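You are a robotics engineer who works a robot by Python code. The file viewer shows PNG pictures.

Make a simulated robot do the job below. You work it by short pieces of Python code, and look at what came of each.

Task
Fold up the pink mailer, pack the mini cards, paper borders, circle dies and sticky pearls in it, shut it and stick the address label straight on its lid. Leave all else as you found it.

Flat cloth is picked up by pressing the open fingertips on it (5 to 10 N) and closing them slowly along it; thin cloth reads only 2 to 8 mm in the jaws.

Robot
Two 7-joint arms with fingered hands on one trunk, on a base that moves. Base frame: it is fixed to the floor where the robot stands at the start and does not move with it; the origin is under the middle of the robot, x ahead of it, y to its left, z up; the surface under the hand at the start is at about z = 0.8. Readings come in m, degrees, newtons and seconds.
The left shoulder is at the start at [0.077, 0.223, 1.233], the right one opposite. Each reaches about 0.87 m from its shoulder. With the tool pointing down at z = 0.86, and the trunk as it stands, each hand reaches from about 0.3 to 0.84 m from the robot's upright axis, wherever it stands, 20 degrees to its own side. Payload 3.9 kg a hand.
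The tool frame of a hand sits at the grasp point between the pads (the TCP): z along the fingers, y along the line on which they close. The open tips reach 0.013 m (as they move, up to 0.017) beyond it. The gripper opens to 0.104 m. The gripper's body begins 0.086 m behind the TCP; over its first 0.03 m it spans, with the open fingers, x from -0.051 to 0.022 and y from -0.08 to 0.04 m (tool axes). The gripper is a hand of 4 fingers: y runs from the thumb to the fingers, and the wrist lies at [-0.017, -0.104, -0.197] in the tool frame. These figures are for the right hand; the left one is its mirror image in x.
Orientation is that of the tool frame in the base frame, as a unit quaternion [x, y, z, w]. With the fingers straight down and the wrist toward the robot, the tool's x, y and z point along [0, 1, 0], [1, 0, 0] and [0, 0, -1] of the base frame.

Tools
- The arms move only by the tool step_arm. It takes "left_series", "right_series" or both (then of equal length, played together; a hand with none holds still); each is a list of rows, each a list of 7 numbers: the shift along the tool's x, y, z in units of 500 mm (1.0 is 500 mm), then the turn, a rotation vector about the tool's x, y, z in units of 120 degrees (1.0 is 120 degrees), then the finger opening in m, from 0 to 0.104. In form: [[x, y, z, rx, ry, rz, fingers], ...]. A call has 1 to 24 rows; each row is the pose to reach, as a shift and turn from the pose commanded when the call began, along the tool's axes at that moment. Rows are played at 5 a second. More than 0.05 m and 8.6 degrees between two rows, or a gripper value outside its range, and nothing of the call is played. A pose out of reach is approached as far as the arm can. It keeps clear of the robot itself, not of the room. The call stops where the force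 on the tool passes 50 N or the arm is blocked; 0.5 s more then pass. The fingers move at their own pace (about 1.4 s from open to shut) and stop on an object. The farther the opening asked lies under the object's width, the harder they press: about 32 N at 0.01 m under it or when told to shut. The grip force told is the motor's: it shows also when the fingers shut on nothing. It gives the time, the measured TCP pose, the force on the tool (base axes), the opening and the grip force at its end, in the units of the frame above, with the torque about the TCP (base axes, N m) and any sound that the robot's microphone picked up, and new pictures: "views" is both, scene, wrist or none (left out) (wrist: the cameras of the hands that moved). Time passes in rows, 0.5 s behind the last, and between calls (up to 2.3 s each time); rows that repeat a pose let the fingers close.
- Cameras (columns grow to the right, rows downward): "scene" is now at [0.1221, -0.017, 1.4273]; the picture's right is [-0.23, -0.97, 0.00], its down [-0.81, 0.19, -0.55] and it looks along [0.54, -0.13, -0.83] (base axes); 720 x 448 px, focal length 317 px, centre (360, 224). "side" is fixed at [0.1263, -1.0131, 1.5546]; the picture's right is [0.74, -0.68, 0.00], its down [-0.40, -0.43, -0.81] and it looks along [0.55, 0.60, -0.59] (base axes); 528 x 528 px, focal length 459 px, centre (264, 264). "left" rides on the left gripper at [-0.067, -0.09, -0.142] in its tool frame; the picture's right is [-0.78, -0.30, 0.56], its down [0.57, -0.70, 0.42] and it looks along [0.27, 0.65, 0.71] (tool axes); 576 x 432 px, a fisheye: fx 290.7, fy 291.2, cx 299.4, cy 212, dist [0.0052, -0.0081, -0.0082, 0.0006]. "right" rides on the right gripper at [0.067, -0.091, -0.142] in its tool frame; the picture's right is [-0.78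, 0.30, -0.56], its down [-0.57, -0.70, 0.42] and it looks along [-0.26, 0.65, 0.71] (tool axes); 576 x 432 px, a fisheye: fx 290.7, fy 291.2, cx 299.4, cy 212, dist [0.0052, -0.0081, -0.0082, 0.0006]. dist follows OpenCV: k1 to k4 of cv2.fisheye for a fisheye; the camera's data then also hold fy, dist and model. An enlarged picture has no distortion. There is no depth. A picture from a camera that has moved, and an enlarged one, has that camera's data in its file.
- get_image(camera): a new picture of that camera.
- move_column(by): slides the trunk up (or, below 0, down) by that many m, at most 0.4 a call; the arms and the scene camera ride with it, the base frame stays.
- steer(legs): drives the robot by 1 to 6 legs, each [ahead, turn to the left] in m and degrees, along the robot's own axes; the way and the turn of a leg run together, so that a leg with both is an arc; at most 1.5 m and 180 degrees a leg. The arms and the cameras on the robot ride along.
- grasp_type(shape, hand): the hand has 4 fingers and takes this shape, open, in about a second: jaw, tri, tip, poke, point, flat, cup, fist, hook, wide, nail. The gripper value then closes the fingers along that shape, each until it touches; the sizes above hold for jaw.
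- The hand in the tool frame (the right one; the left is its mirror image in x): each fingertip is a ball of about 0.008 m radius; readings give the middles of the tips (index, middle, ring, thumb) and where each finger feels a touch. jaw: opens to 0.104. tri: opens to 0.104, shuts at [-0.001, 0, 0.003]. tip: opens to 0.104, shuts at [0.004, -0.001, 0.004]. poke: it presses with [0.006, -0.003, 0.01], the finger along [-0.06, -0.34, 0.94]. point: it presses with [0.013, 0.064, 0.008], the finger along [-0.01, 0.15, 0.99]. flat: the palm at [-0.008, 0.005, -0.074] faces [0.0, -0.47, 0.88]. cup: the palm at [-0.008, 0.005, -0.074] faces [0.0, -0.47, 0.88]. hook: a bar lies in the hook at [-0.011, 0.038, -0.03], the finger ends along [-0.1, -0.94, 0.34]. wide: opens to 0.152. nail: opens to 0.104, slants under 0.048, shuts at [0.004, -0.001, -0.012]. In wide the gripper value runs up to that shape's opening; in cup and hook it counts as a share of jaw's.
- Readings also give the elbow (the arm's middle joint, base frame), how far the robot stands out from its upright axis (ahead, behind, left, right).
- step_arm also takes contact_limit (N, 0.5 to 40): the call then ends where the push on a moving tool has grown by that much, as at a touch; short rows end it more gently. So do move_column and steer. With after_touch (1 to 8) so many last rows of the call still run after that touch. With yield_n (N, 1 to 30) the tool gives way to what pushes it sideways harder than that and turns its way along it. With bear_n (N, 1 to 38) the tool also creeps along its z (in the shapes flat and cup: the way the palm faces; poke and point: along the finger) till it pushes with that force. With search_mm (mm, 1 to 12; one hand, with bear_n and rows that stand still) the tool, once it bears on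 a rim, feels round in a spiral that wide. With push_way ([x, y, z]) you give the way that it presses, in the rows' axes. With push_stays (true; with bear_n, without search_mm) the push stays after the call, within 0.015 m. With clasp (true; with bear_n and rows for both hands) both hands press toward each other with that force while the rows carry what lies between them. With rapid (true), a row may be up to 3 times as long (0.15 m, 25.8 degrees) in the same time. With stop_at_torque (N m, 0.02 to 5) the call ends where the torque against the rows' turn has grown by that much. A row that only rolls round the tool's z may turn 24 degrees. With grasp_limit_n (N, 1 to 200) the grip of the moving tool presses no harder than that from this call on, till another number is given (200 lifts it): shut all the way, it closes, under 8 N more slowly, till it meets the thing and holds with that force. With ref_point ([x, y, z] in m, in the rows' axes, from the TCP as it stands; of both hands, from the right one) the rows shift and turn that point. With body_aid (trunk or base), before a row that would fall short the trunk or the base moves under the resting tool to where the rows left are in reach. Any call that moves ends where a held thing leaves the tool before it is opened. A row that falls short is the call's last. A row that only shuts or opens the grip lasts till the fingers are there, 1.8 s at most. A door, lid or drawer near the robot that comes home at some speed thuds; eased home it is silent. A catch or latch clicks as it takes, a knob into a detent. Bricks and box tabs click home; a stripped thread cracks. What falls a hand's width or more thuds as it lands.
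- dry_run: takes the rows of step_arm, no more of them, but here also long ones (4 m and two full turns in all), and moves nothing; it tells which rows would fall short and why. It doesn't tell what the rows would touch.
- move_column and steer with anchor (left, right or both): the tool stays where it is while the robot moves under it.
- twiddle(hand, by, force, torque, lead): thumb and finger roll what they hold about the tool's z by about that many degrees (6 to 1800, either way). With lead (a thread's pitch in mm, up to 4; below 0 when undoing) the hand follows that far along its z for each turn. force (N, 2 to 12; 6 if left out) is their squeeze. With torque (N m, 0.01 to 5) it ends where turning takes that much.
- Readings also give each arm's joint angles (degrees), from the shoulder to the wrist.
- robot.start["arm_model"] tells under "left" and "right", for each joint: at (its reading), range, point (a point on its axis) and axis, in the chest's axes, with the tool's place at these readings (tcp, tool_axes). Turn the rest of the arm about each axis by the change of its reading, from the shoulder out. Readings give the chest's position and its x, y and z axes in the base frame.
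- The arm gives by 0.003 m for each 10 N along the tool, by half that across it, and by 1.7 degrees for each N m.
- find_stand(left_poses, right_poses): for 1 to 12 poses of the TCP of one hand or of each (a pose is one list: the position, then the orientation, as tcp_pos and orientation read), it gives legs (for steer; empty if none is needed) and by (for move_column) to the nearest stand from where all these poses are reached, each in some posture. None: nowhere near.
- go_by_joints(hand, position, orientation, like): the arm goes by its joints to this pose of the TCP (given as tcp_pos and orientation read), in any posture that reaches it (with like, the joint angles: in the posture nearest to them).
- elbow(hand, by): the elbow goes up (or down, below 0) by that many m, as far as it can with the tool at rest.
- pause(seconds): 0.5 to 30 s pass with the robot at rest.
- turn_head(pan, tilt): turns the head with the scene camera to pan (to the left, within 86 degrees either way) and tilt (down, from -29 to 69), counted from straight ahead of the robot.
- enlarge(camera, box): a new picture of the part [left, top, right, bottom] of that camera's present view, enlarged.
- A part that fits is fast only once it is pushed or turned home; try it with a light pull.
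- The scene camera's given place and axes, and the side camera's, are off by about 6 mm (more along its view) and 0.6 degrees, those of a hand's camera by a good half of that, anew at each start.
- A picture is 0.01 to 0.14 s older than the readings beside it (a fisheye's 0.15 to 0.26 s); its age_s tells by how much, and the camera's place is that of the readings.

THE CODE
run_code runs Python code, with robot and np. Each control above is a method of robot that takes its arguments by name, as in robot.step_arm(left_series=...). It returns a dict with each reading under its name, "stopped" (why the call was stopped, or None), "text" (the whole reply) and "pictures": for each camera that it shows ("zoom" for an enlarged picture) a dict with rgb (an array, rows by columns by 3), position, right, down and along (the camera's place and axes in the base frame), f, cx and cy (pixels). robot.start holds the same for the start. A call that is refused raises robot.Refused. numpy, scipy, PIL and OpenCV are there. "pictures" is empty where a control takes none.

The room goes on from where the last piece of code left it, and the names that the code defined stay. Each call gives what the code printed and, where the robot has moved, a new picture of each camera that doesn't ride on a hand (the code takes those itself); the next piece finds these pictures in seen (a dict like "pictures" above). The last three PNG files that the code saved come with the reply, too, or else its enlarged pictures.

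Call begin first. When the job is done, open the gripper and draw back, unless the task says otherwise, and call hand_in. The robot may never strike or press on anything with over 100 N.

Request:
begin()

```text
The code runs in /workdir/runs/start0.
clock: 0.0
left_tcp_pos: [0.4765, 0.1681, 1.0632]
left_orientation: [0.708, 0.707, 0.0, 0.0]
left_contact_force: [0.2, 0.1, 0.0]
left_wrist_torque: [0.0, 0.01, -0.02]
left_opening: 0.1038
left_grip_force: 0.0
left_shape: jaw
left_fingertips: [[-0.0114, 0.0601, 0.0026], [0.0108, 0.0593, 0.0039], [0.0348, 0.0599, -0.0003], [-0.0001, -0.0597, 0.0005]]
left_joint angles: [19.4, 20.1, -18.1, 138.6, 10.9, -115.1, 33.5]
left_elbow: [0.2014, 0.3055, 0.985]
right_tcp_pos: [0.5037, -0.31, 1.0429]
right_orientation: [0.707, 0.707, 0.0, 0.0]
right_contact_force: [0.2, -0.3, 0.7]
right_wrist_torque: [-0.03, 0.01, 0.01]
right_opening: 0.1038
right_grip_force: 0.0
right_shape: jaw
right_fingertips: [[0.0115, 0.0591, 0.0027], [-0.0107, 0.0598, 0.0036], [-0.0351, 0.0587, 0.0006], [-0.0009, -0.0598, 0.0018]]
right_joint angles: [8.5, 37.4, 3.5, 133.0, 33.2, -98.9, 24.4]
right_elbow: [0.143, -0.3976, 1.0112]
trunk travel left (down, up): [-0.685, 0.255]
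robot x, y, heading: [-0.0021, 0.0042, -0.2]
stands out: [0.581, 0.235, 0.375, 0.474]
chest position: [0.0002, 0.0005, 1.2324]
chest axes: [[1.0, 0.0, -0.0001], [0.0, 1.0, 0.0001], [0.0001, -0.0001, 1.0]]
head pan, tilt: [-13.3, 56.4]
at 0 s; pictures: scene, side
```

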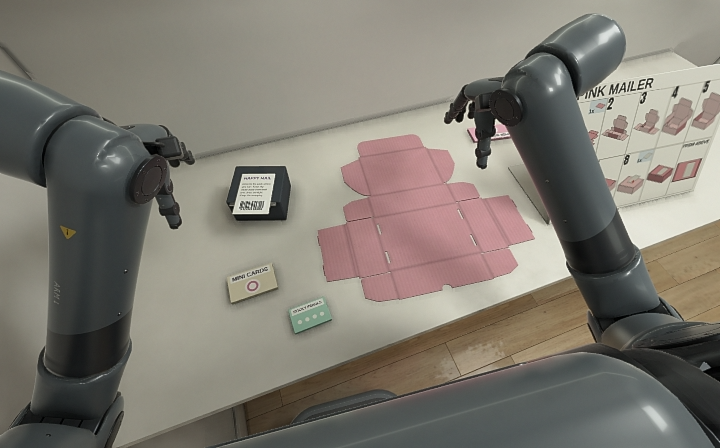

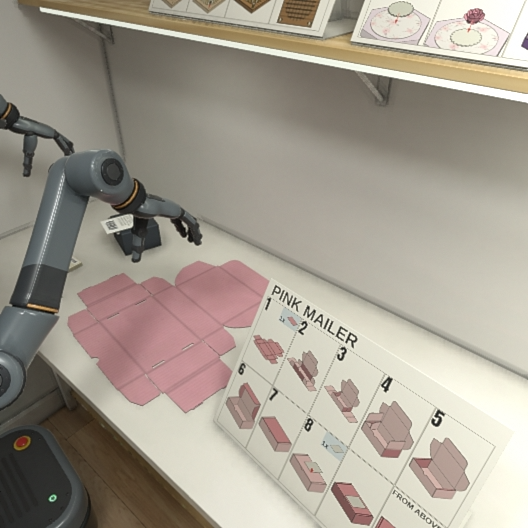

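```python
from PIL import Image
import json
def save(p,name):
    Image.fromarray(p['rgb']).save(name)
r=robot.enlarge(camera='side',box=[210,270,528,528]); save(r['pictures']['zoom'],'a.png')
print(r['pictures']['zoom']['rgb'].shape)
r=robot.enlarge(camera='scene',box=[300,120,550,320]); save(r['pictures']['zoom'],'b.png')
r=robot.enlarge(camera='scene',box=[200,150,380,340]); save(r['pictures']['zoom'],'c.png')
print(robot.start.keys())
print(robot.start['arm_model'])
print({k:v for k,v in r['pictures']['zoom'].items() if k!='rgb'})
```

```text
(528, 528, 3)
dict_keys(['stopped', 'text', 'clock', 'left_tcp_pos', 'left_orientation', 'left_contact_force', 'left_wrist_torque', 'left_opening', 'left_grip_force', 'left_shape', 'left_fingertips', 'left_joint angles', 'left_elbow', 'right_tcp_pos', 'right_orientation', 'right_contact_force', 'right_wrist_torque', 'right_opening', 'right_grip_force', 'right_shape', 'right_fingertips', 'right_joint angles', 'right_elbow', 'trunk travel left (down, up)', 'robot x, y, heading', 'stands out', 'chest position', 'chest axes', 'head pan, tilt', 'pictures', 'arm_model'])
{'left': {'at': [19.38, 20.08, -18.06, 138.59, 10.87, -115.09, 33.46], 'range': [[-66.0, 170.0], [-23.0, 147.0], [-147.0, 147.0], [2.0, 144.0], [-164.0, 164.0], [-115.0, 115.0], [-172.0, 172.0]], 'point': [[0.0698, 0.1536, 0.0001], [0.0766, 0.2228, 0.0012], [0.1054, 0.2511, -0.0756], [0.1994, 0.3058, -0.2489], [0.264, 0.2491, -0.1755], [0.3718, 0.1848, 0.0288], [0.4049, 0.1848, -0.0151]], 'axis': [[0.0, -0.9554, -0.2955], [0.9433, -0.098, 0.3171], [-0.3315, -0.3266, 0.8851], [-0.2764, -0.8634, -0.4221], [-0.3481, 0.4994, -0.7934], [-0.4404, -0.8342, -0.3319], [-0.6019, 0.0, 0.7986]], 'slides': [False, False, False, False, False, False, False], 'tcp': [0.4763, 0.168,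 -0.1677], 'tool_axes': [[0.0, 1.0, 0.0], [1.0, 0.0, 0.0001], [0.0001, 0.0, -1.0]]}, 'right': {'at': [8.53, 37.4, 3.45, 132.95, 33.2, -98.88, 24.43], 'range': [[-66.0, 170.0], [-23.0, 147.0], [-147.0, 147.0], [2.0, 144.0], [-164.0, 164.0], [-115.0, 115.0], [-172.0, 172.0]], 'point': [[0.0698, -0.1535, 0.0001], [0.0729, -0.2229, 0.0003], [0.085, -0.2753, -0.0677], [0.1425, -0.3978, -0.2212], [0.2337, -0.3665, -0.1622], [0.3989, -0.3278, 0.0072], [0.4321, -0.3278, -0.0368]], 'axis': [[0.0, -0.9553, 0.2956], [-0.9889, -0.0438, -0.1418], [0.1393, -0.6043, -0.7845], [-0.1107, -0.7967, 0.5941], [0.6254, 0.4087, 0.6647], [0.3303, -0.9104, 0.2491], [0.6019, -0.0001, -0.7986]], 'slides': [False, False, False, False, False, False, False], 'tcp': [0.5034, -0.311, -0.1894], 'tool_axes': [[0.0, 1.0, -0.0001], [1.0, 0.0, 0.0001], [0.0001, -0.0001, -1.0]]}}
{'position': array([ 0.1221, -0.017 ,  1.4273]), 'right': array([-0.2295, -0.9733,  0.    ]), 'down': array([-0.8104,  0.1911, -0.5539]), 'along': array([ 0.5391, -0.1271, -0.8326]), 'f': 747.3, 'cx': 525.1, 'cy': 174.5, 'age_s': 0.119}
at 0 s; pictures: a.png, b.png, c.png
```

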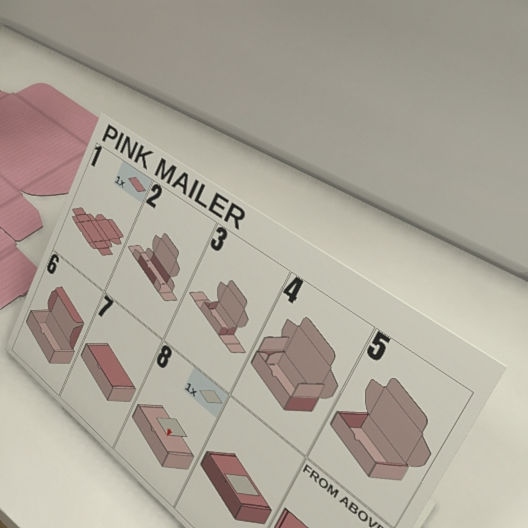

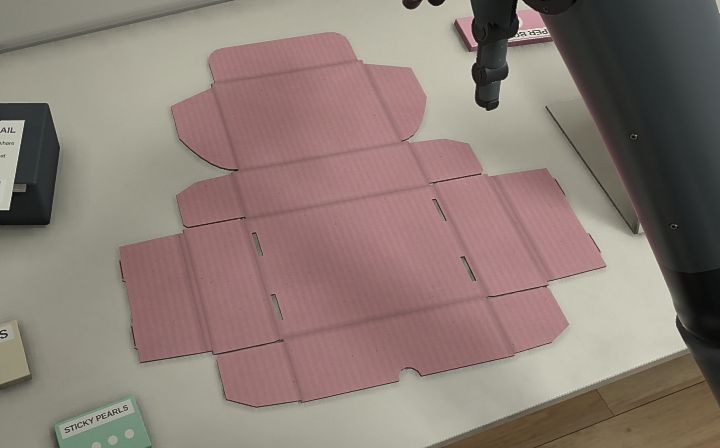

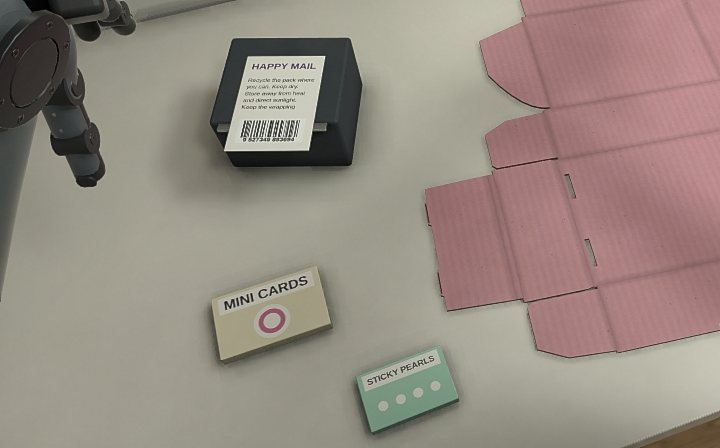

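```python
r=robot.enlarge(camera='side',box=[235,300,375,440]); save(r['pictures']['zoom'],'a.png')
r=robot.enlarge(camera='side',box=[340,380,485,525]); save(r['pictures']['zoom'],'b.png')
r=robot.enlarge(camera='side',box=[210,365,380,528]); save(r['pictures']['zoom'],'c.png')
```

```text
at 0 s; pictures: a.png, b.png, c.png
```

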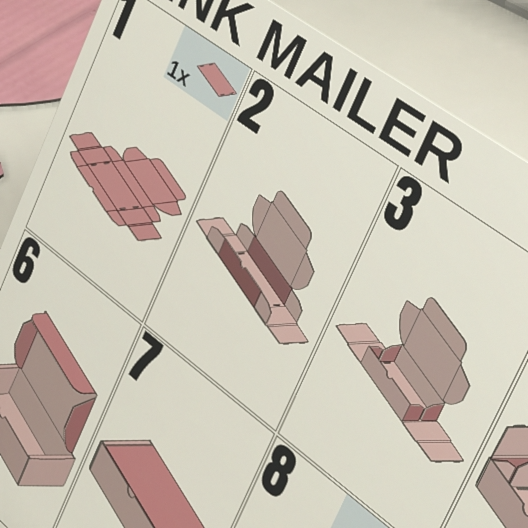

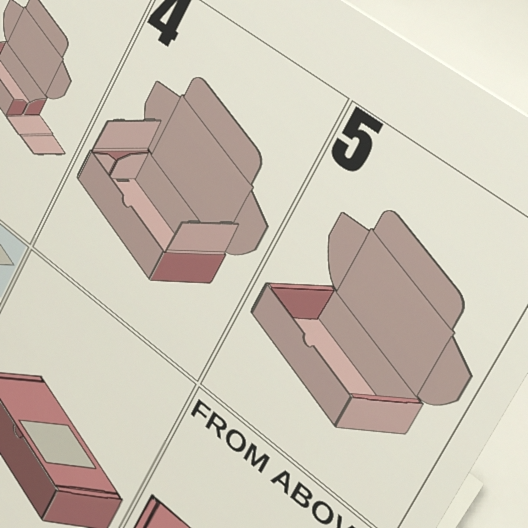

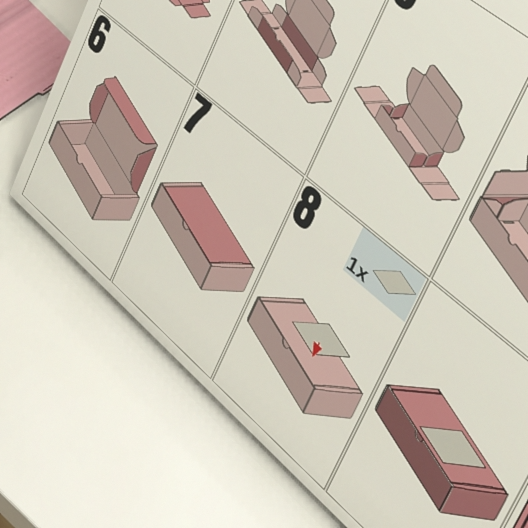

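```python
r=robot.get_image(camera='left'); save(r['pictures']['left'],'a.png')
r=robot.get_image(camera='right'); save(r['pictures']['right'],'b.png')
print({k:v for k,v in r['pictures']['right'].items() if k!='rgb'})
r=robot.enlarge(camera='scene',box=[560,50,720,220]); save(r['pictures']['zoom'],'c.png')
```

```text
{'position': array([ 0.4129, -0.2438,  1.1851]), 'right': array([ 0.2969, -0.7767,  0.5554]), 'down': array([-0.7025, -0.5716, -0.4239]), 'along': array([ 0.6468, -0.2643, -0.7153]), 'f': 290.7, 'cx': 299.4, 'cy': 212.0, 'fy': 291.2, 'dist': array([ 0.0052, -0.0081, -0.0082,  0.0006]), 'model': 'fisheye', 'age_s': 0.19}
at 0 s; pictures: a.png, b.png, c.png
```

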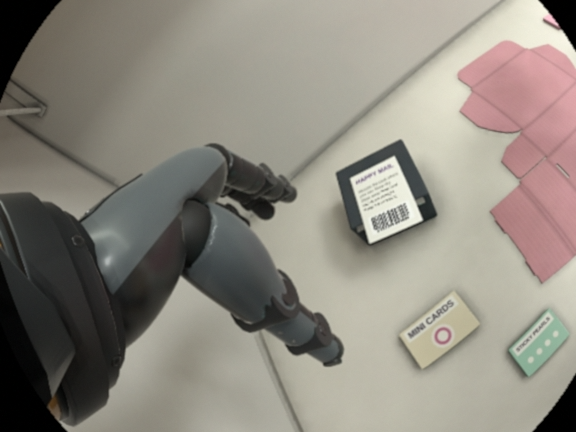

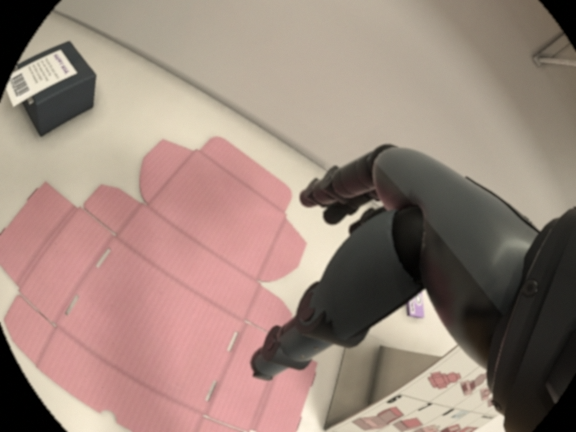

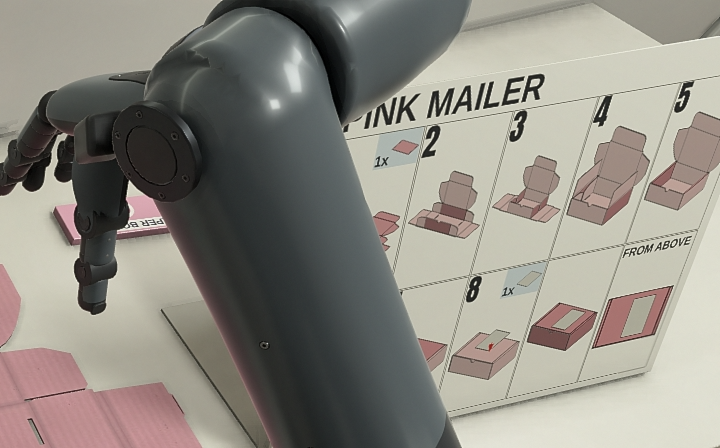

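```python
from scipy.spatial.transform import Rotation as Rot, Slerp
import cv2
np.set_printoptions(precision=4,suppress=True,linewidth=160)
S={'last':robot.start}
def upd(r):
    if 'left_tcp_pos' in r and 'right_tcp_pos' in r: S['last']=r
    else:
        d=dict(S['last']); d.update({k:v for k,v in r.items()}); S['last']=d
    return r
def pose(h):
    L=S['last']; return np.array(L[h+'_tcp_pos'],float), Rot.from_quat(L[h+'_orientation'])
RD=Rot.from_matrix(np.array([[0,1,0],[1,0,0],[0,0,-1]]).T)
def show(r,hs=('left','right')):
    print('t',r.get('clock'),'stopped:',r.get('stopped'))
    for h in hs:
        if h+'_tcp_pos' in r:
            print(' ',h,'p',r[h+'_tcp_pos'],'q',r[h+'_orientation'],'F',r[h+'_contact_force'],'open',r[h+'_opening'],'grip',r[h+'_grip_force'])
def ray(p,u,v):
    if p.get('model')=='fisheye':
        K=np.array([[p['f'],0,p['cx']],[0,p['fy'],p['cy']],[0,0,1]])
        x,y=cv2.fisheye.undistortPoints(np.array([[[u,v]]],float),K,np.array(p['dist']).reshape(4,1))[0,0]
    else:
        x=(u-p['cx'])/p['f']; y=(v-p['cy'])/p['f']
    d=np.array(p['along'])+x*np.array(p['right'])+y*np.array(p['down'])
    return np.array(p['position']),d/np.linalg.norm(d)
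def onz(p,u,v,z=0.8):
    o,d=ray(p,u,v); return o+d*(z-o[2])/d[2]
def proj(p,X):
    X=np.array(X,float)-np.array(p['position'])
    c=np.array([X@np.array(p['right']),X@np.array(p['down']),X@np.array(p['along'])])
    if p.get('model')=='fisheye':
        r=np.hypot(c[0],c[1]); th=np.arctan2(r,c[2]); k=p['dist']
        td=th*(1+k[0]*th**2+k[1]*th**4+k[2]*th**6+k[3]*th**8)
        return np.array([p['cx']+p['f']*td*c[0]/max(r,1e-9),p['cy']+p['fy']*td*c[1]/max(r,1e-9)])
    return np.array([p['cx']+p['f']*c[0]/c[2],p['cy']+p['f']*c[1]/c[2]])
def tri(obs):
    A=np.zeros((3,3));b=np.zeros(3)
    for p,u,v in obs:
        o,d=ray(p,u,v); M=np.eye(3)-np.outer(d,d); A+=M;b+=M@o
    X=np.linalg.solve(A,b)
    return X,[float(np.linalg.norm(np.cross(X-ray(p,u,v)[0],ray(p,u,v)[1]))) for p,u,v in obs]
sc=robot.start['pictures']['scene']; sd=robot.start['pictures']['side']
print(robot.start['text'])
r=robot.enlarge(camera='scene',box=[300,120,550,320]); z1=r['pictures']['zoom']
for n,(u,v) in dict(baseFL=(283,339),baseFR=(487,296),baseBL=(244,218),baseBR=(428,182),fwL=(300,402),fwR=(514,355),bwL=(236,170),bwR=(410,142),lidL=(214,82),lidR=(361,60),flapL=(214,48),flapR=(340,33),
   sideL1=(213,352),sideL2=(183,232),sideLo1=(140,362),sideLo2=(120,246),sideR1=(546,286),sideR2=(483,176),sideRo1=(606,265),sideRo2=(548,168)).items():
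    print(n,onz(z1,u,v,0.8))
```

```text
clock: 0.0
left_tcp_pos: [0.4765, 0.1681, 1.0632]
left_orientation: [0.708, 0.707, 0.0, 0.0]
left_contact_force: [0.2, 0.1, 0.0]
left_wrist_torque: [0.0, 0.01, -0.02]
left_opening: 0.1038
left_grip_force: 0.0
left_shape: jaw
left_fingertips: [[-0.0114, 0.0601, 0.0026], [0.0108, 0.0593, 0.0039], [0.0348, 0.0599, -0.0003], [-0.0001, -0.0597, 0.0005]]
left_joint angles: [19.4, 20.1, -18.1, 138.6, 10.9, -115.1, 33.5]
left_elbow: [0.2014, 0.3055, 0.985]
right_tcp_pos: [0.5037, -0.31, 1.0429]
right_orientation: [0.707, 0.707, 0.0, 0.0]
right_contact_force: [0.2, -0.3, 0.7]
right_wrist_torque: [-0.03, 0.01, 0.01]
right_opening: 0.1038
right_grip_force: 0.0
right_shape: jaw
right_fingertips: [[0.0115, 0.0591, 0.0027], [-0.0107, 0.0598, 0.0036], [-0.0351, 0.0587, 0.0006], [-0.0009, -0.0598, 0.0018]]
right_joint angles: [8.5, 37.4, 3.5, 133.0, 33.2, -98.9, 24.4]
right_elbow: [0.143, -0.3976, 1.0112]
trunk travel left (down, up): [-0.685, 0.255]
robot x, y, heading: [-0.0021, 0.0042, -0.2]
stands out: [0.581, 0.235, 0.375, 0.474]
chest position: [0.0002, 0.0005, 1.2324]
chest axes: [[1.0, 0.0, -0.0001], [0.0, 1.0, 0.0001], [0.0001, -0.0001, 1.0]]
head pan, tilt: [-13.3, 56.4]
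baseFL [ 0.3934 -0.149   0.8   ]
baseFR [ 0.3918 -0.3612  0.8   ]
baseBL [ 0.5398 -0.1482  0.8   ]
baseBR [ 0.5401 -0.3601  0.8   ]
fwL [ 0.3293 -0.1464  0.8   ]
fwR [ 0.3269 -0.3585  0.8   ]
bwL [ 0.6057 -0.1561  0.8   ]
bwR [ 0.5996 -0.3628  0.8   ]
lidL [ 0.7466 -0.1637  0.8   ]
lidR [ 0.7418 -0.3539  0.8   ]
flapL [ 0.8061 -0.1777  0.8   ]
flapR [ 0.796  -0.3444  0.8   ]
sideL1 [ 0.3957 -0.0801  0.8   ]
sideL2 [ 0.5372 -0.0806  0.8   ]
sideLo1 [ 0.4016 -0.0105  0.8   ]
sideLo2 [ 0.5351 -0.0127  0.8   ]
sideR1 [ 0.3887 -0.4243  0.8   ]
sideR2 [ 0.5339 -0.4235  0.8   ]
sideRo1 [ 0.3971 -0.4964  0.8   ]
sideRo2 [ 0.5276 -0.5     0.8   ]
at 0 s; pictures: 011_zoom.png
```

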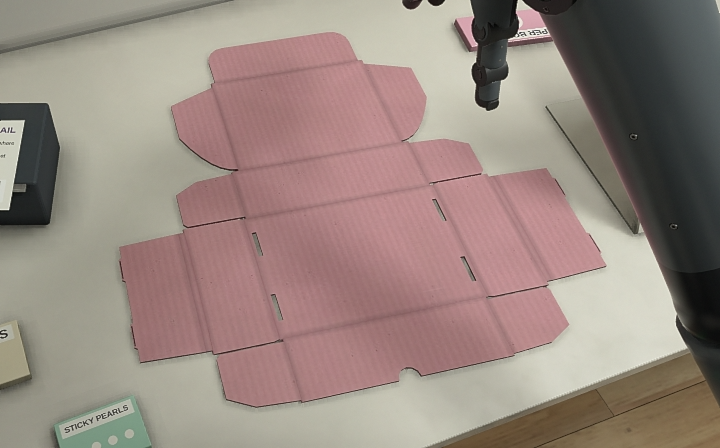

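```python
CMD={h:pose(h) for h in ('left','right')}
GRIP={'left':0.104,'right':0.104}
def sync(h): CMD[h]=pose(h)
def mkrow(p0,R0,p,R,g):
    return list(R0.inv().apply(np.array(p)-p0)/0.5)+list((R0.inv()*R).as_rotvec(degrees=True)/120)+[float(np.clip(g,0,0.152))]
def interp(p0,R0,g0,wps,step=0.03,ang=7.5,nmin=1):
    out=[]
    for (p,R,g) in wps:
        p=p0 if p is None else np.array(p,float); R=R0 if R is None else R; g=g0 if g is None else g
        n=max(nmin,int(np.ceil(np.linalg.norm(p-p0)/step-1e-9)),int(np.ceil(np.degrees((R0.inv()*R).magnitude())/ang-1e-9)))
        rv=(R0.inv()*R).as_rotvec()
        for i in range(1,n+1):
            t=i/n; out.append((p0+(p-p0)*t,R0*Rot.from_rotvec(rv*t),g))
        p0,R0,g0=p,R,g
    return out
def play(L=None,Rr=None,quiet=False,**kw):
    # L, Rr: lists of absolute (p,R,g) rows
    n=max(len(L or []),len(Rr or []))
    ser={}
    if L: ser['left']=list(L)+[L[-1]]*(n-len(L))
    if Rr: ser['right']=list(Rr)+[Rr[-1]]*(n-len(Rr))
    r=None
    for i in range(0,n,24):
        a={}
        for h,s in ser.items():
            p0,R0=CMD[h]
            a[h+'_series']=[mkrow(p0,R0,*w) for w in s[i:i+24]]
        r=upd(robot.step_arm(**a,**kw))
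        for h,s in ser.items():
            w=s[i:i+24][-1]
            GRIP[h]=w[2]
            pm,Rm=pose(h)
            if r['stopped'] or kw.get('bear_n') or kw.get('yield_n') or np.linalg.norm(pm-w[0])>0.012: sync(h)
            else: CMD[h]=(np.array(w[0],float),w[1])
        if r['stopped']: break
    if not quiet: show(r,list(ser))
    return r
def go(h,p=None,R=None,g=None,step=0.03,ang=7.5,hold=0,**kw):
    p0,R0=CMD[h]
    rows=interp(p0,R0,GRIP[h],[(p,R,g)],step,ang)
    rows+=[rows[-1]]*hold
    return play(**{('L' if h=='left' else 'Rr'):rows},**kw)
def path(h,wps,step=0.03,ang=7.5,hold=0,**kw):
    p0,R0=CMD[h]
    rows=interp(p0,R0,GRIP[h],wps,step,ang); rows+=[rows[-1]]*hold
    return play(**{('L' if h=='left' else 'Rr'):rows},**kw)
def dry(h,wps):
    p0,R0=CMD[h]
    r=robot.dry_run(**{h+'_series':[mkrow(p0,R0,np.array(p,float),R,0.05) for p,R,*_ in wps]})
    return r['text']
def snap(cam,name,box=None):
    if box is None:
        p=robot.get_image(camera=cam)['pictures'][cam]
    else: p=robot.enlarge(camera=cam,box=list(box))['pictures']['zoom']
    if name: save(p,name)
    return p
r=upd(robot.move_column(by=0.15)); print(r['text']); sync('left'); sync('right')
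r=go('right',CMD['right'][0]+[0.0,0.22,0.0]); print(r['text'])
r=upd(robot.turn_head(pan=-45,tilt=50))
```

```text
clock: 2.4
left_tcp_pos: [0.4773, 0.1676, 1.2129]
left_orientation: [0.708, 0.707, -0.001, -0.001]
left_contact_force: [-0.4, -0.7, 0.0]
left_wrist_torque: [0.0, -0.05, 0.03]
left_opening: 0.1038
left_grip_force: 0.1
left_shape: jaw
left_fingertips: [[-0.0114, 0.0601, 0.0026], [0.0108, 0.0593, 0.0039], [0.0348, 0.0599, -0.0003], [-0.0001, -0.0597, 0.0005]]
left_joint angles: [19.3, 20.2, -18.1, 138.6, 10.9, -115.1, 33.5]
left_elbow: [0.2012, 0.3092, 1.1339]
right_tcp_pos: [0.5044, -0.3102, 1.1934]
right_orientation: [0.707, 0.707, -0.001, -0.001]
right_contact_force: [0.0, 1.2, 0.8]
right_wrist_torque: [0.0, 0.0, 0.0]
right_opening: 0.1038
right_grip_force: 0.0
right_shape: jaw
right_fingertips: [[0.0115, 0.0591, 0.0027], [-0.0107, 0.0598, 0.0036], [-0.0353, 0.06, 0.0002], [-0.0009, -0.0598, 0.0018]]
right_joint angles: [8.6, 37.4, 3.5, 132.9, 33.2, -99.0, 24.4]
right_elbow: [0.1436, -0.3981, 1.1615]
trunk travel left (down, up): [-0.835, 0.105]
robot x, y, heading: [-0.0021, 0.0042, -0.2]
stands out: [0.582, 0.235, 0.376, 0.474]
chest position: [0.001, -0.0007, 1.3815]
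chest axes: [[1.0, 0.0, -0.0003], [0.0, 1.0, 0.0001], [0.0003, -0.0001, 1.0]]
head pan, tilt: [-13.3, 56.4]
t 4.4 stopped: None
  right p [0.5044, -0.0902, 1.1927] q [0.707, 0.707, -0.002, 0.001] F [-0.9, 0.2, 0.1] open 0.1038 grip 0.0
clock: 4.4
left_tcp_pos: [0.4772, 0.1688, 1.2136]
left_orientation: [0.708, 0.707, 0.0, 0.0]
left_contact_force: [0.4, -0.2, 0.5]
left_wrist_torque: [0.0, -0.02, -0.01]
left_opening: 0.1038
left_grip_force: 0.0
left_shape: jaw
left_fingertips: [[-0.0114, 0.0601, 0.0026], [0.0108, 0.0593, 0.0039], [0.0348, 0.0599, -0.0003], [-0.0001, -0.0597, 0.0005]]
left_joint angles: [19.6, 20.1, -18.0, 138.6, 11.0, -115.2, 33.5]
left_elbow: [0.1992, 0.3067, 1.1317]
right_tcp_pos: [0.5044, -0.0902, 1.1927]
right_orientation: [0.707, 0.707, -0.002, 0.001]
right_contact_force: [-0.9, 0.2, 0.1]
right_wrist_torque: [-0.01, 0.01, -0.01]
right_opening: 0.1038
right_grip_force: 0.0
right_shape: jaw
right_fingertips: [[0.0115, 0.0591, 0.0027], [-0.0107, 0.0598, 0.0036], [-0.0353, 0.06, 0.0002], [-0.0009, -0.0598, 0.0018]]
right_joint angles: [28.7, 25.5, -33.2, 130.4, 13.6, -109.7, 50.2]
right_elbow: [0.2381, -0.3152, 1.1597]
right joints allow a turn about the tool's z of: [10.0, -250.0]
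trunk travel left (down, up): [-0.835, 0.105]
robot x, y, heading: [-0.0021, 0.0042, -0.2]
stands out: [0.581, 0.235, 0.376, 0.391]
chest position: [0.0005, 0.0012, 1.3816]
chest axes: [[1.0, 0.0001, -0.0004], [-0.0001, 1.0, -0.0007], [0.0004, 0.0007, 1.0]]
head pan, tilt: [-13.3, 56.4]
at 6 s; pictures: scene, side
```

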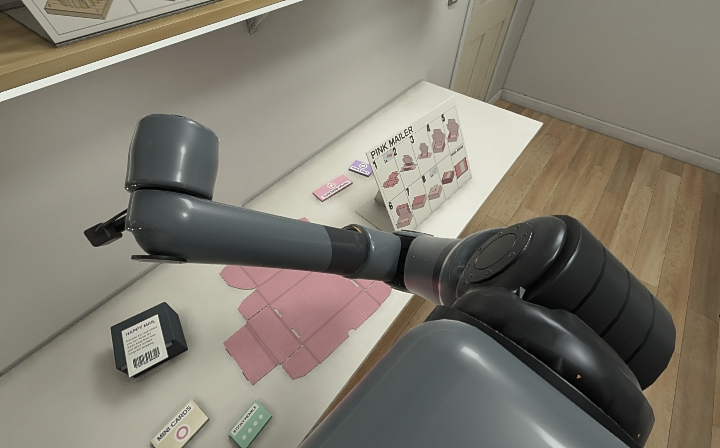

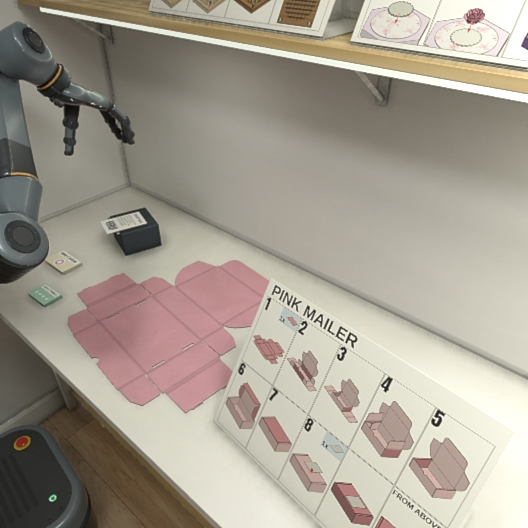

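```python
sc2=seen['scene']; sd2=seen['side']
zA=snap('scene','a.png',[290,140,410,215])
zB=snap('scene','b.png',[340,95,500,240])
zC=snap('side','c.png',[20,190,180,350])
```

```text
at 6 s; pictures: a.png, b.png, c.png
```

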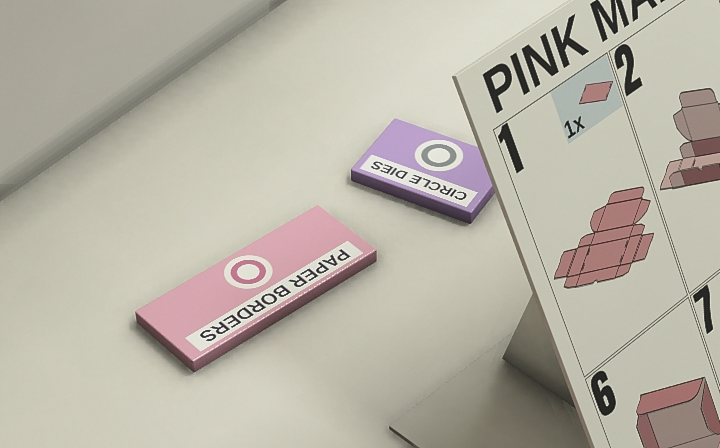

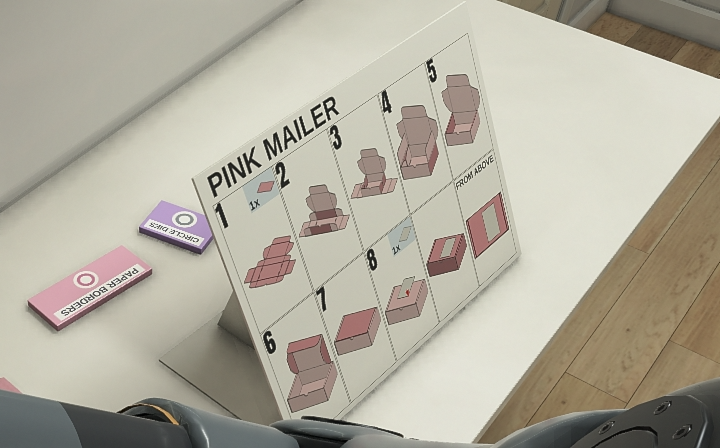

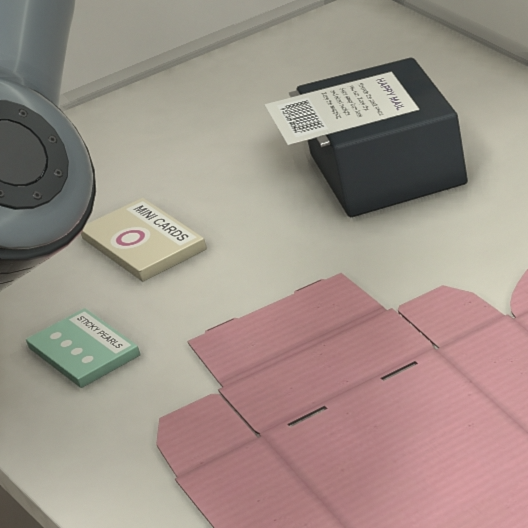

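```python
ims=[snap('side',None,b)['rgb'] for b in ([275,335,345,405],[310,365,380,435],[350,390,430,470],[400,425,480,505])]
Image.fromarray(np.vstack([np.hstack(ims[:2]),np.hstack(ims[2:])])).save('a.png')
ims=[snap('side',None,b)['rgb'] for b in ([215,370,285,440],[245,400,315,470],[280,425,360,505],[320,448,400,528])]
Image.fromarray(np.vstack([np.hstack(ims[:2]),np.hstack(ims[2:])])).save('b.png')
zD=snap('scene','c.png',[390,125,490,205])
```

```text
at 6 s; pictures: a.png, b.png, c.png
```

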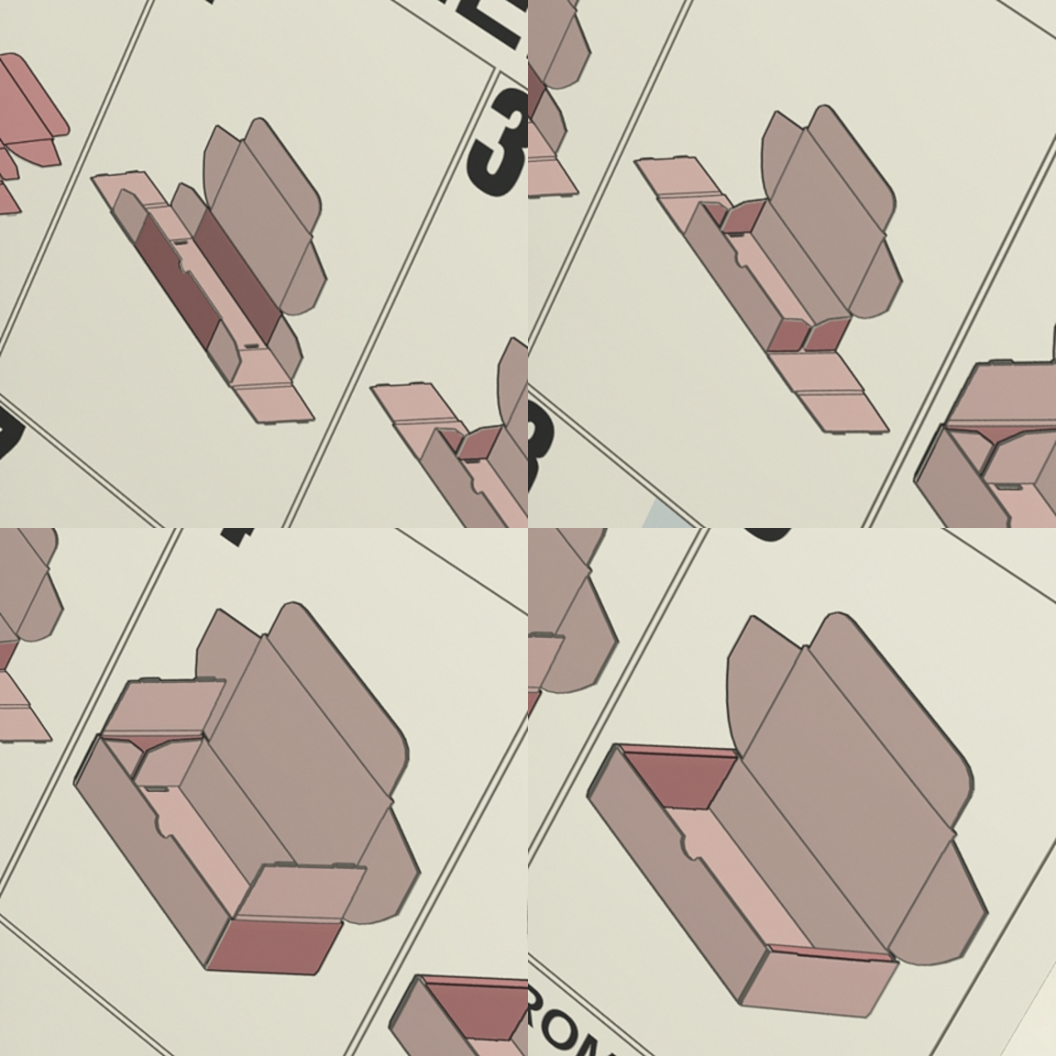

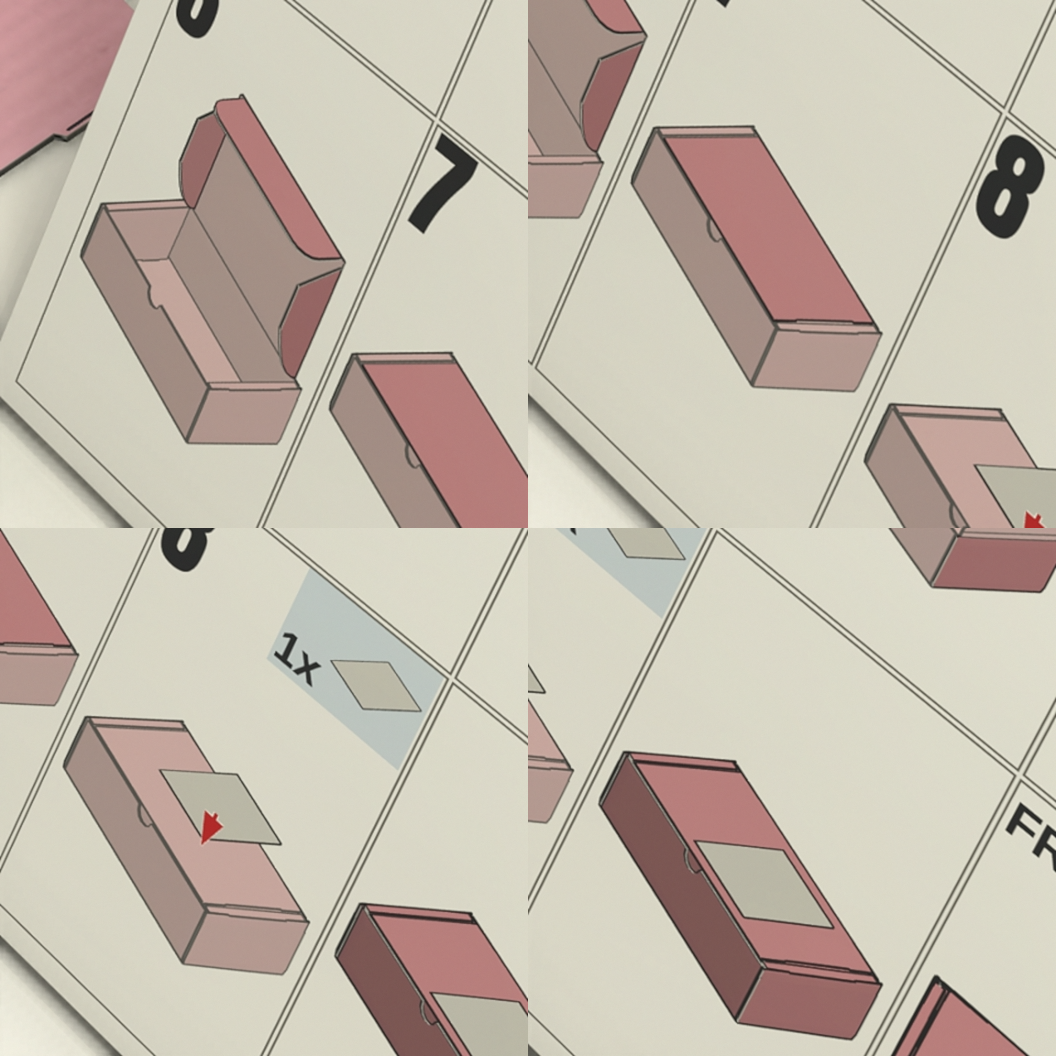

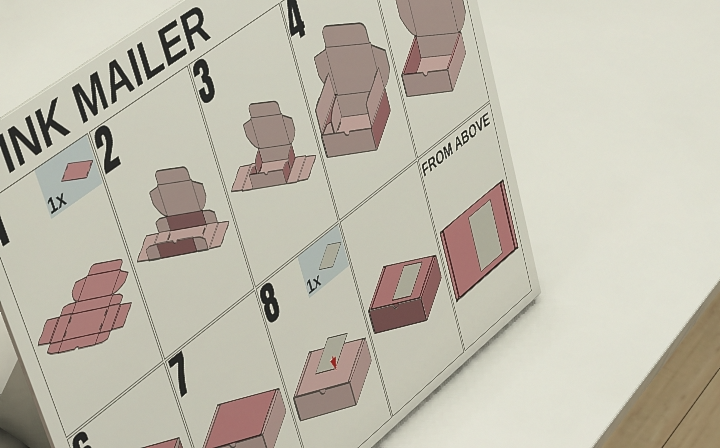

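```python
zs=[snap('side',None,b) for b in ([60,260,160,360],[90,330,190,430],[150,330,250,430],[170,245,270,345])]
ims=[z['rgb'] for z in zs]
Image.fromarray(np.vstack([np.hstack(ims[:2]),np.hstack(ims[2:])])).save('a.png')
zE=snap('scene','b.png',[210,250,400,390])
for n,(u,v) in dict(tableEdge1=(322,415),tableEdge2=(415,297),tableEdge3=(543,123),wall1=(0,376),wall2=(424,81)).items(): print(n,onz(sc2,u,v,0.8))
for n,(u,v) in dict(tableEdge1=(130,444),tableEdge2=(571,278),wall1=(200,158),wall2=(440,100)).items(): print(n,onz(sc,u,v,0.8))
for n,(u,v) in dict(pb1=(135,313),pb2=(317,205),pb3=(377,250),pb4=(193,362),cd1=(351,168),cd2=(395,118),cd3=(472,213),stand1=(389,426),stand2=(505,358)).items(): print(n,onz(zA,u,v,0.81 if n[:2]!='st' else 0.8))
print('sheet TL',tri([(zB,192,180),(sd2,271,279)]))
print('sheet TR',tri([(zB,466,1),(sd2,514,433)]))
print('sheet BL',onz(sd2,214,425,0.8), 'BR', onz(zB,520,258,0.8))
```

```text
tableEdge1 [ 0.252 -0.086  0.8  ]
tableEdge2 [ 0.2854 -0.4451  0.8   ]
tableEdge3 [ 0.4152 -1.5038  0.8   ]
wall1 [0.8357 0.3891 0.8   ]
wall2 [ 1.0255 -1.4423  0.8   ]
tableEdge1 [0.1958 0.3499 0.8   ]
tableEdge2 [ 0.2901 -0.5195  0.8   ]
wall1 [0.8426 0.2668 0.8   ]
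wall2 [ 0.9352 -0.4729  0.8   ]
pb1 [ 0.7864 -0.4997  0.81  ]
pb2 [ 0.7808 -0.6392  0.81  ]
pb3 [ 0.7256 -0.6371  0.81  ]
pb4 [ 0.7322 -0.4977  0.81  ]
cd1 [ 0.7913 -0.6781  0.81  ]
cd2 [ 0.807  -0.7321  0.81  ]
cd3 [ 0.7084 -0.7015  0.81  ]
stand1 [ 0.6248 -0.5486  0.8   ]
stand2 [ 0.6155 -0.6332  0.8   ]
sheet TL (array([ 0.5749, -0.5488,  1.0591]), [0.00619630119394082, 0.0061963011939409245])
sheet TR (array([ 0.5858, -0.9747,  1.0563]), [0.006111171036069745, 0.0061111710360697655])
sheet BL [ 0.4103 -0.5651  0.8   ] BR [ 0.4379 -0.9667  0.8   ]
at 6 s; pictures: a.png, b.png
```

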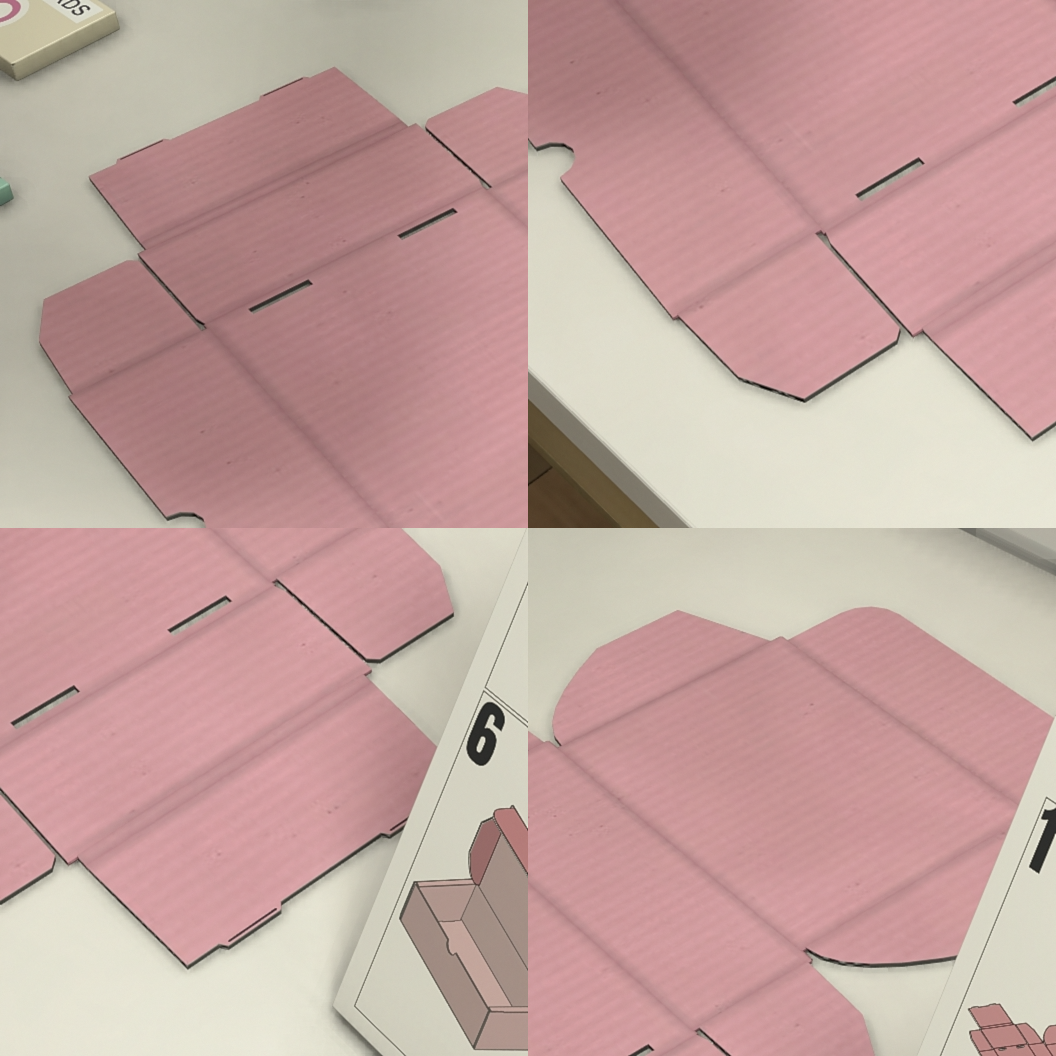

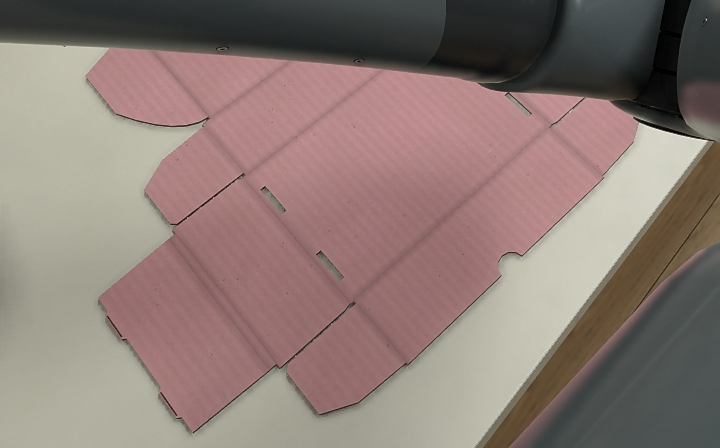

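```python
import time
r=go('right',[0.50,-0.30,1.15],RD)
r=upd(robot.move_column(by=-0.15)); sync('left'); sync('right'); show(r)
r=upd(robot.turn_head(pan=-13,tilt=56))
def zoomat(cam,X,half,name=None):
    p=robot.get_image(camera=cam)['pictures'][cam]
    u,v=proj(p,X); H,W=p['rgb'].shape[:2]
    hw=half*W/H
    u=np.clip(u,hw,W-hw); v=np.clip(v,half,H-half)
    return snap(cam,name,[int(u-hw),int(v-half),int(u+hw),int(v+half)])
def shape(h,s):
    r=upd(robot.grasp_type(shape=s,hand=h)); GRIP[h]=r[h+'_opening']; print(h,s,r[h+'_opening'],r[h+'_fingertips']); return r
ims=[]
for s in ['point','poke','flat','nail']:
    shape('right',s)
    ims.append(zoomat('side',pose('right')[0]+[0,0,0.05],70)['rgb'])
Image.fromarray(np.vstack([np.hstack(ims[:2]),np.hstack(ims[2:])])).save('a.png')
ims=[]
for g in [0.048,0.03,0.015,0.0]:
    r=go('right',g=g,hold=3,quiet=True); print(g,r['right_opening'],r['right_fingertips'])
    ims.append(zoomat('side',pose('right')[0]+[0,0,0.02],44)['rgb'])
Image.fromarray(np.vstack([np.hstack(ims[:2]),np.hstack(ims[2:])])).save('b.png')
snap('right','c.png');
```

```text
t 7.9 stopped: None
  right p [0.4981, -0.3006, 1.1488] q [0.707, 0.708, 0.0, 0.0] F [-0.6, 0.2, 0.0] open 0.1038 grip 0.0
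t 10.3 stopped: None
  left p [0.4767, 0.1678, 1.0639] q [0.708, 0.707, 0.0, 0.0] F [0.5, 0.2, -0.2] open 0.1038 grip 0.1
  right p [0.4999, -0.3005, 1.0004] q [0.707, 0.708, 0.0, 0.0] F [0.6, 0.1, -0.7] open 0.1038 grip 0.0
right point 0.0 [[0.0128, 0.0641, -0.0007], [-0.011, -0.0081, -0.0497], [-0.0296, -0.0108, -0.0548], [0.0216, 0.0316, -0.0267]]
right poke 0.0 [[0.0072, 0.0043, 0.0039], [-0.0106, -0.0029, -0.0401], [-0.0294, -0.0069, -0.0479], [0.0114, -0.0006, -0.0366]]
right flat 0.0 [[0.0159, 0.0903, -0.0187], [-0.0106, 0.1018, -0.016], [-0.0382, 0.0913, -0.0169], [0.0444, 0.0525, -0.0456]]
right nail 0.0922 [[0.0121, 0.0586, 0.0034], [-0.0104, -0.0033, -0.0441], [-0.0298, -0.0066, -0.0494], [0.0095, -0.0522, 0.0026]]
0.048 0.0484 [[0.01, 0.0311, -0.0113], [-0.0109, -0.0029, -0.0454], [-0.0304, -0.0071, -0.0538], [-0.0001, -0.0333, -0.0135]]
0.03 0.0291 [[0.0095, 0.0214, -0.0121], [-0.0109, -0.0029, -0.0454], [-0.0304, -0.0071, -0.0538], [0.0018, -0.0234, -0.0127]]
0.015 0.0155 [[0.0073, 0.0143, -0.0124], [-0.0109, -0.0029, -0.0454], [-0.0296, -0.0066, -0.0527], [0.0, -0.0166, -0.013]]
0.0 0.0001 [[0.0068, 0.0011, -0.0128], [-0.0109, -0.0027, -0.0516], [-0.0305, -0.0068, -0.0593], [-0.0025, -0.0026, -0.0152]]
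at 26 s; pictures: scene, side, a.png, b.png, c.png
```

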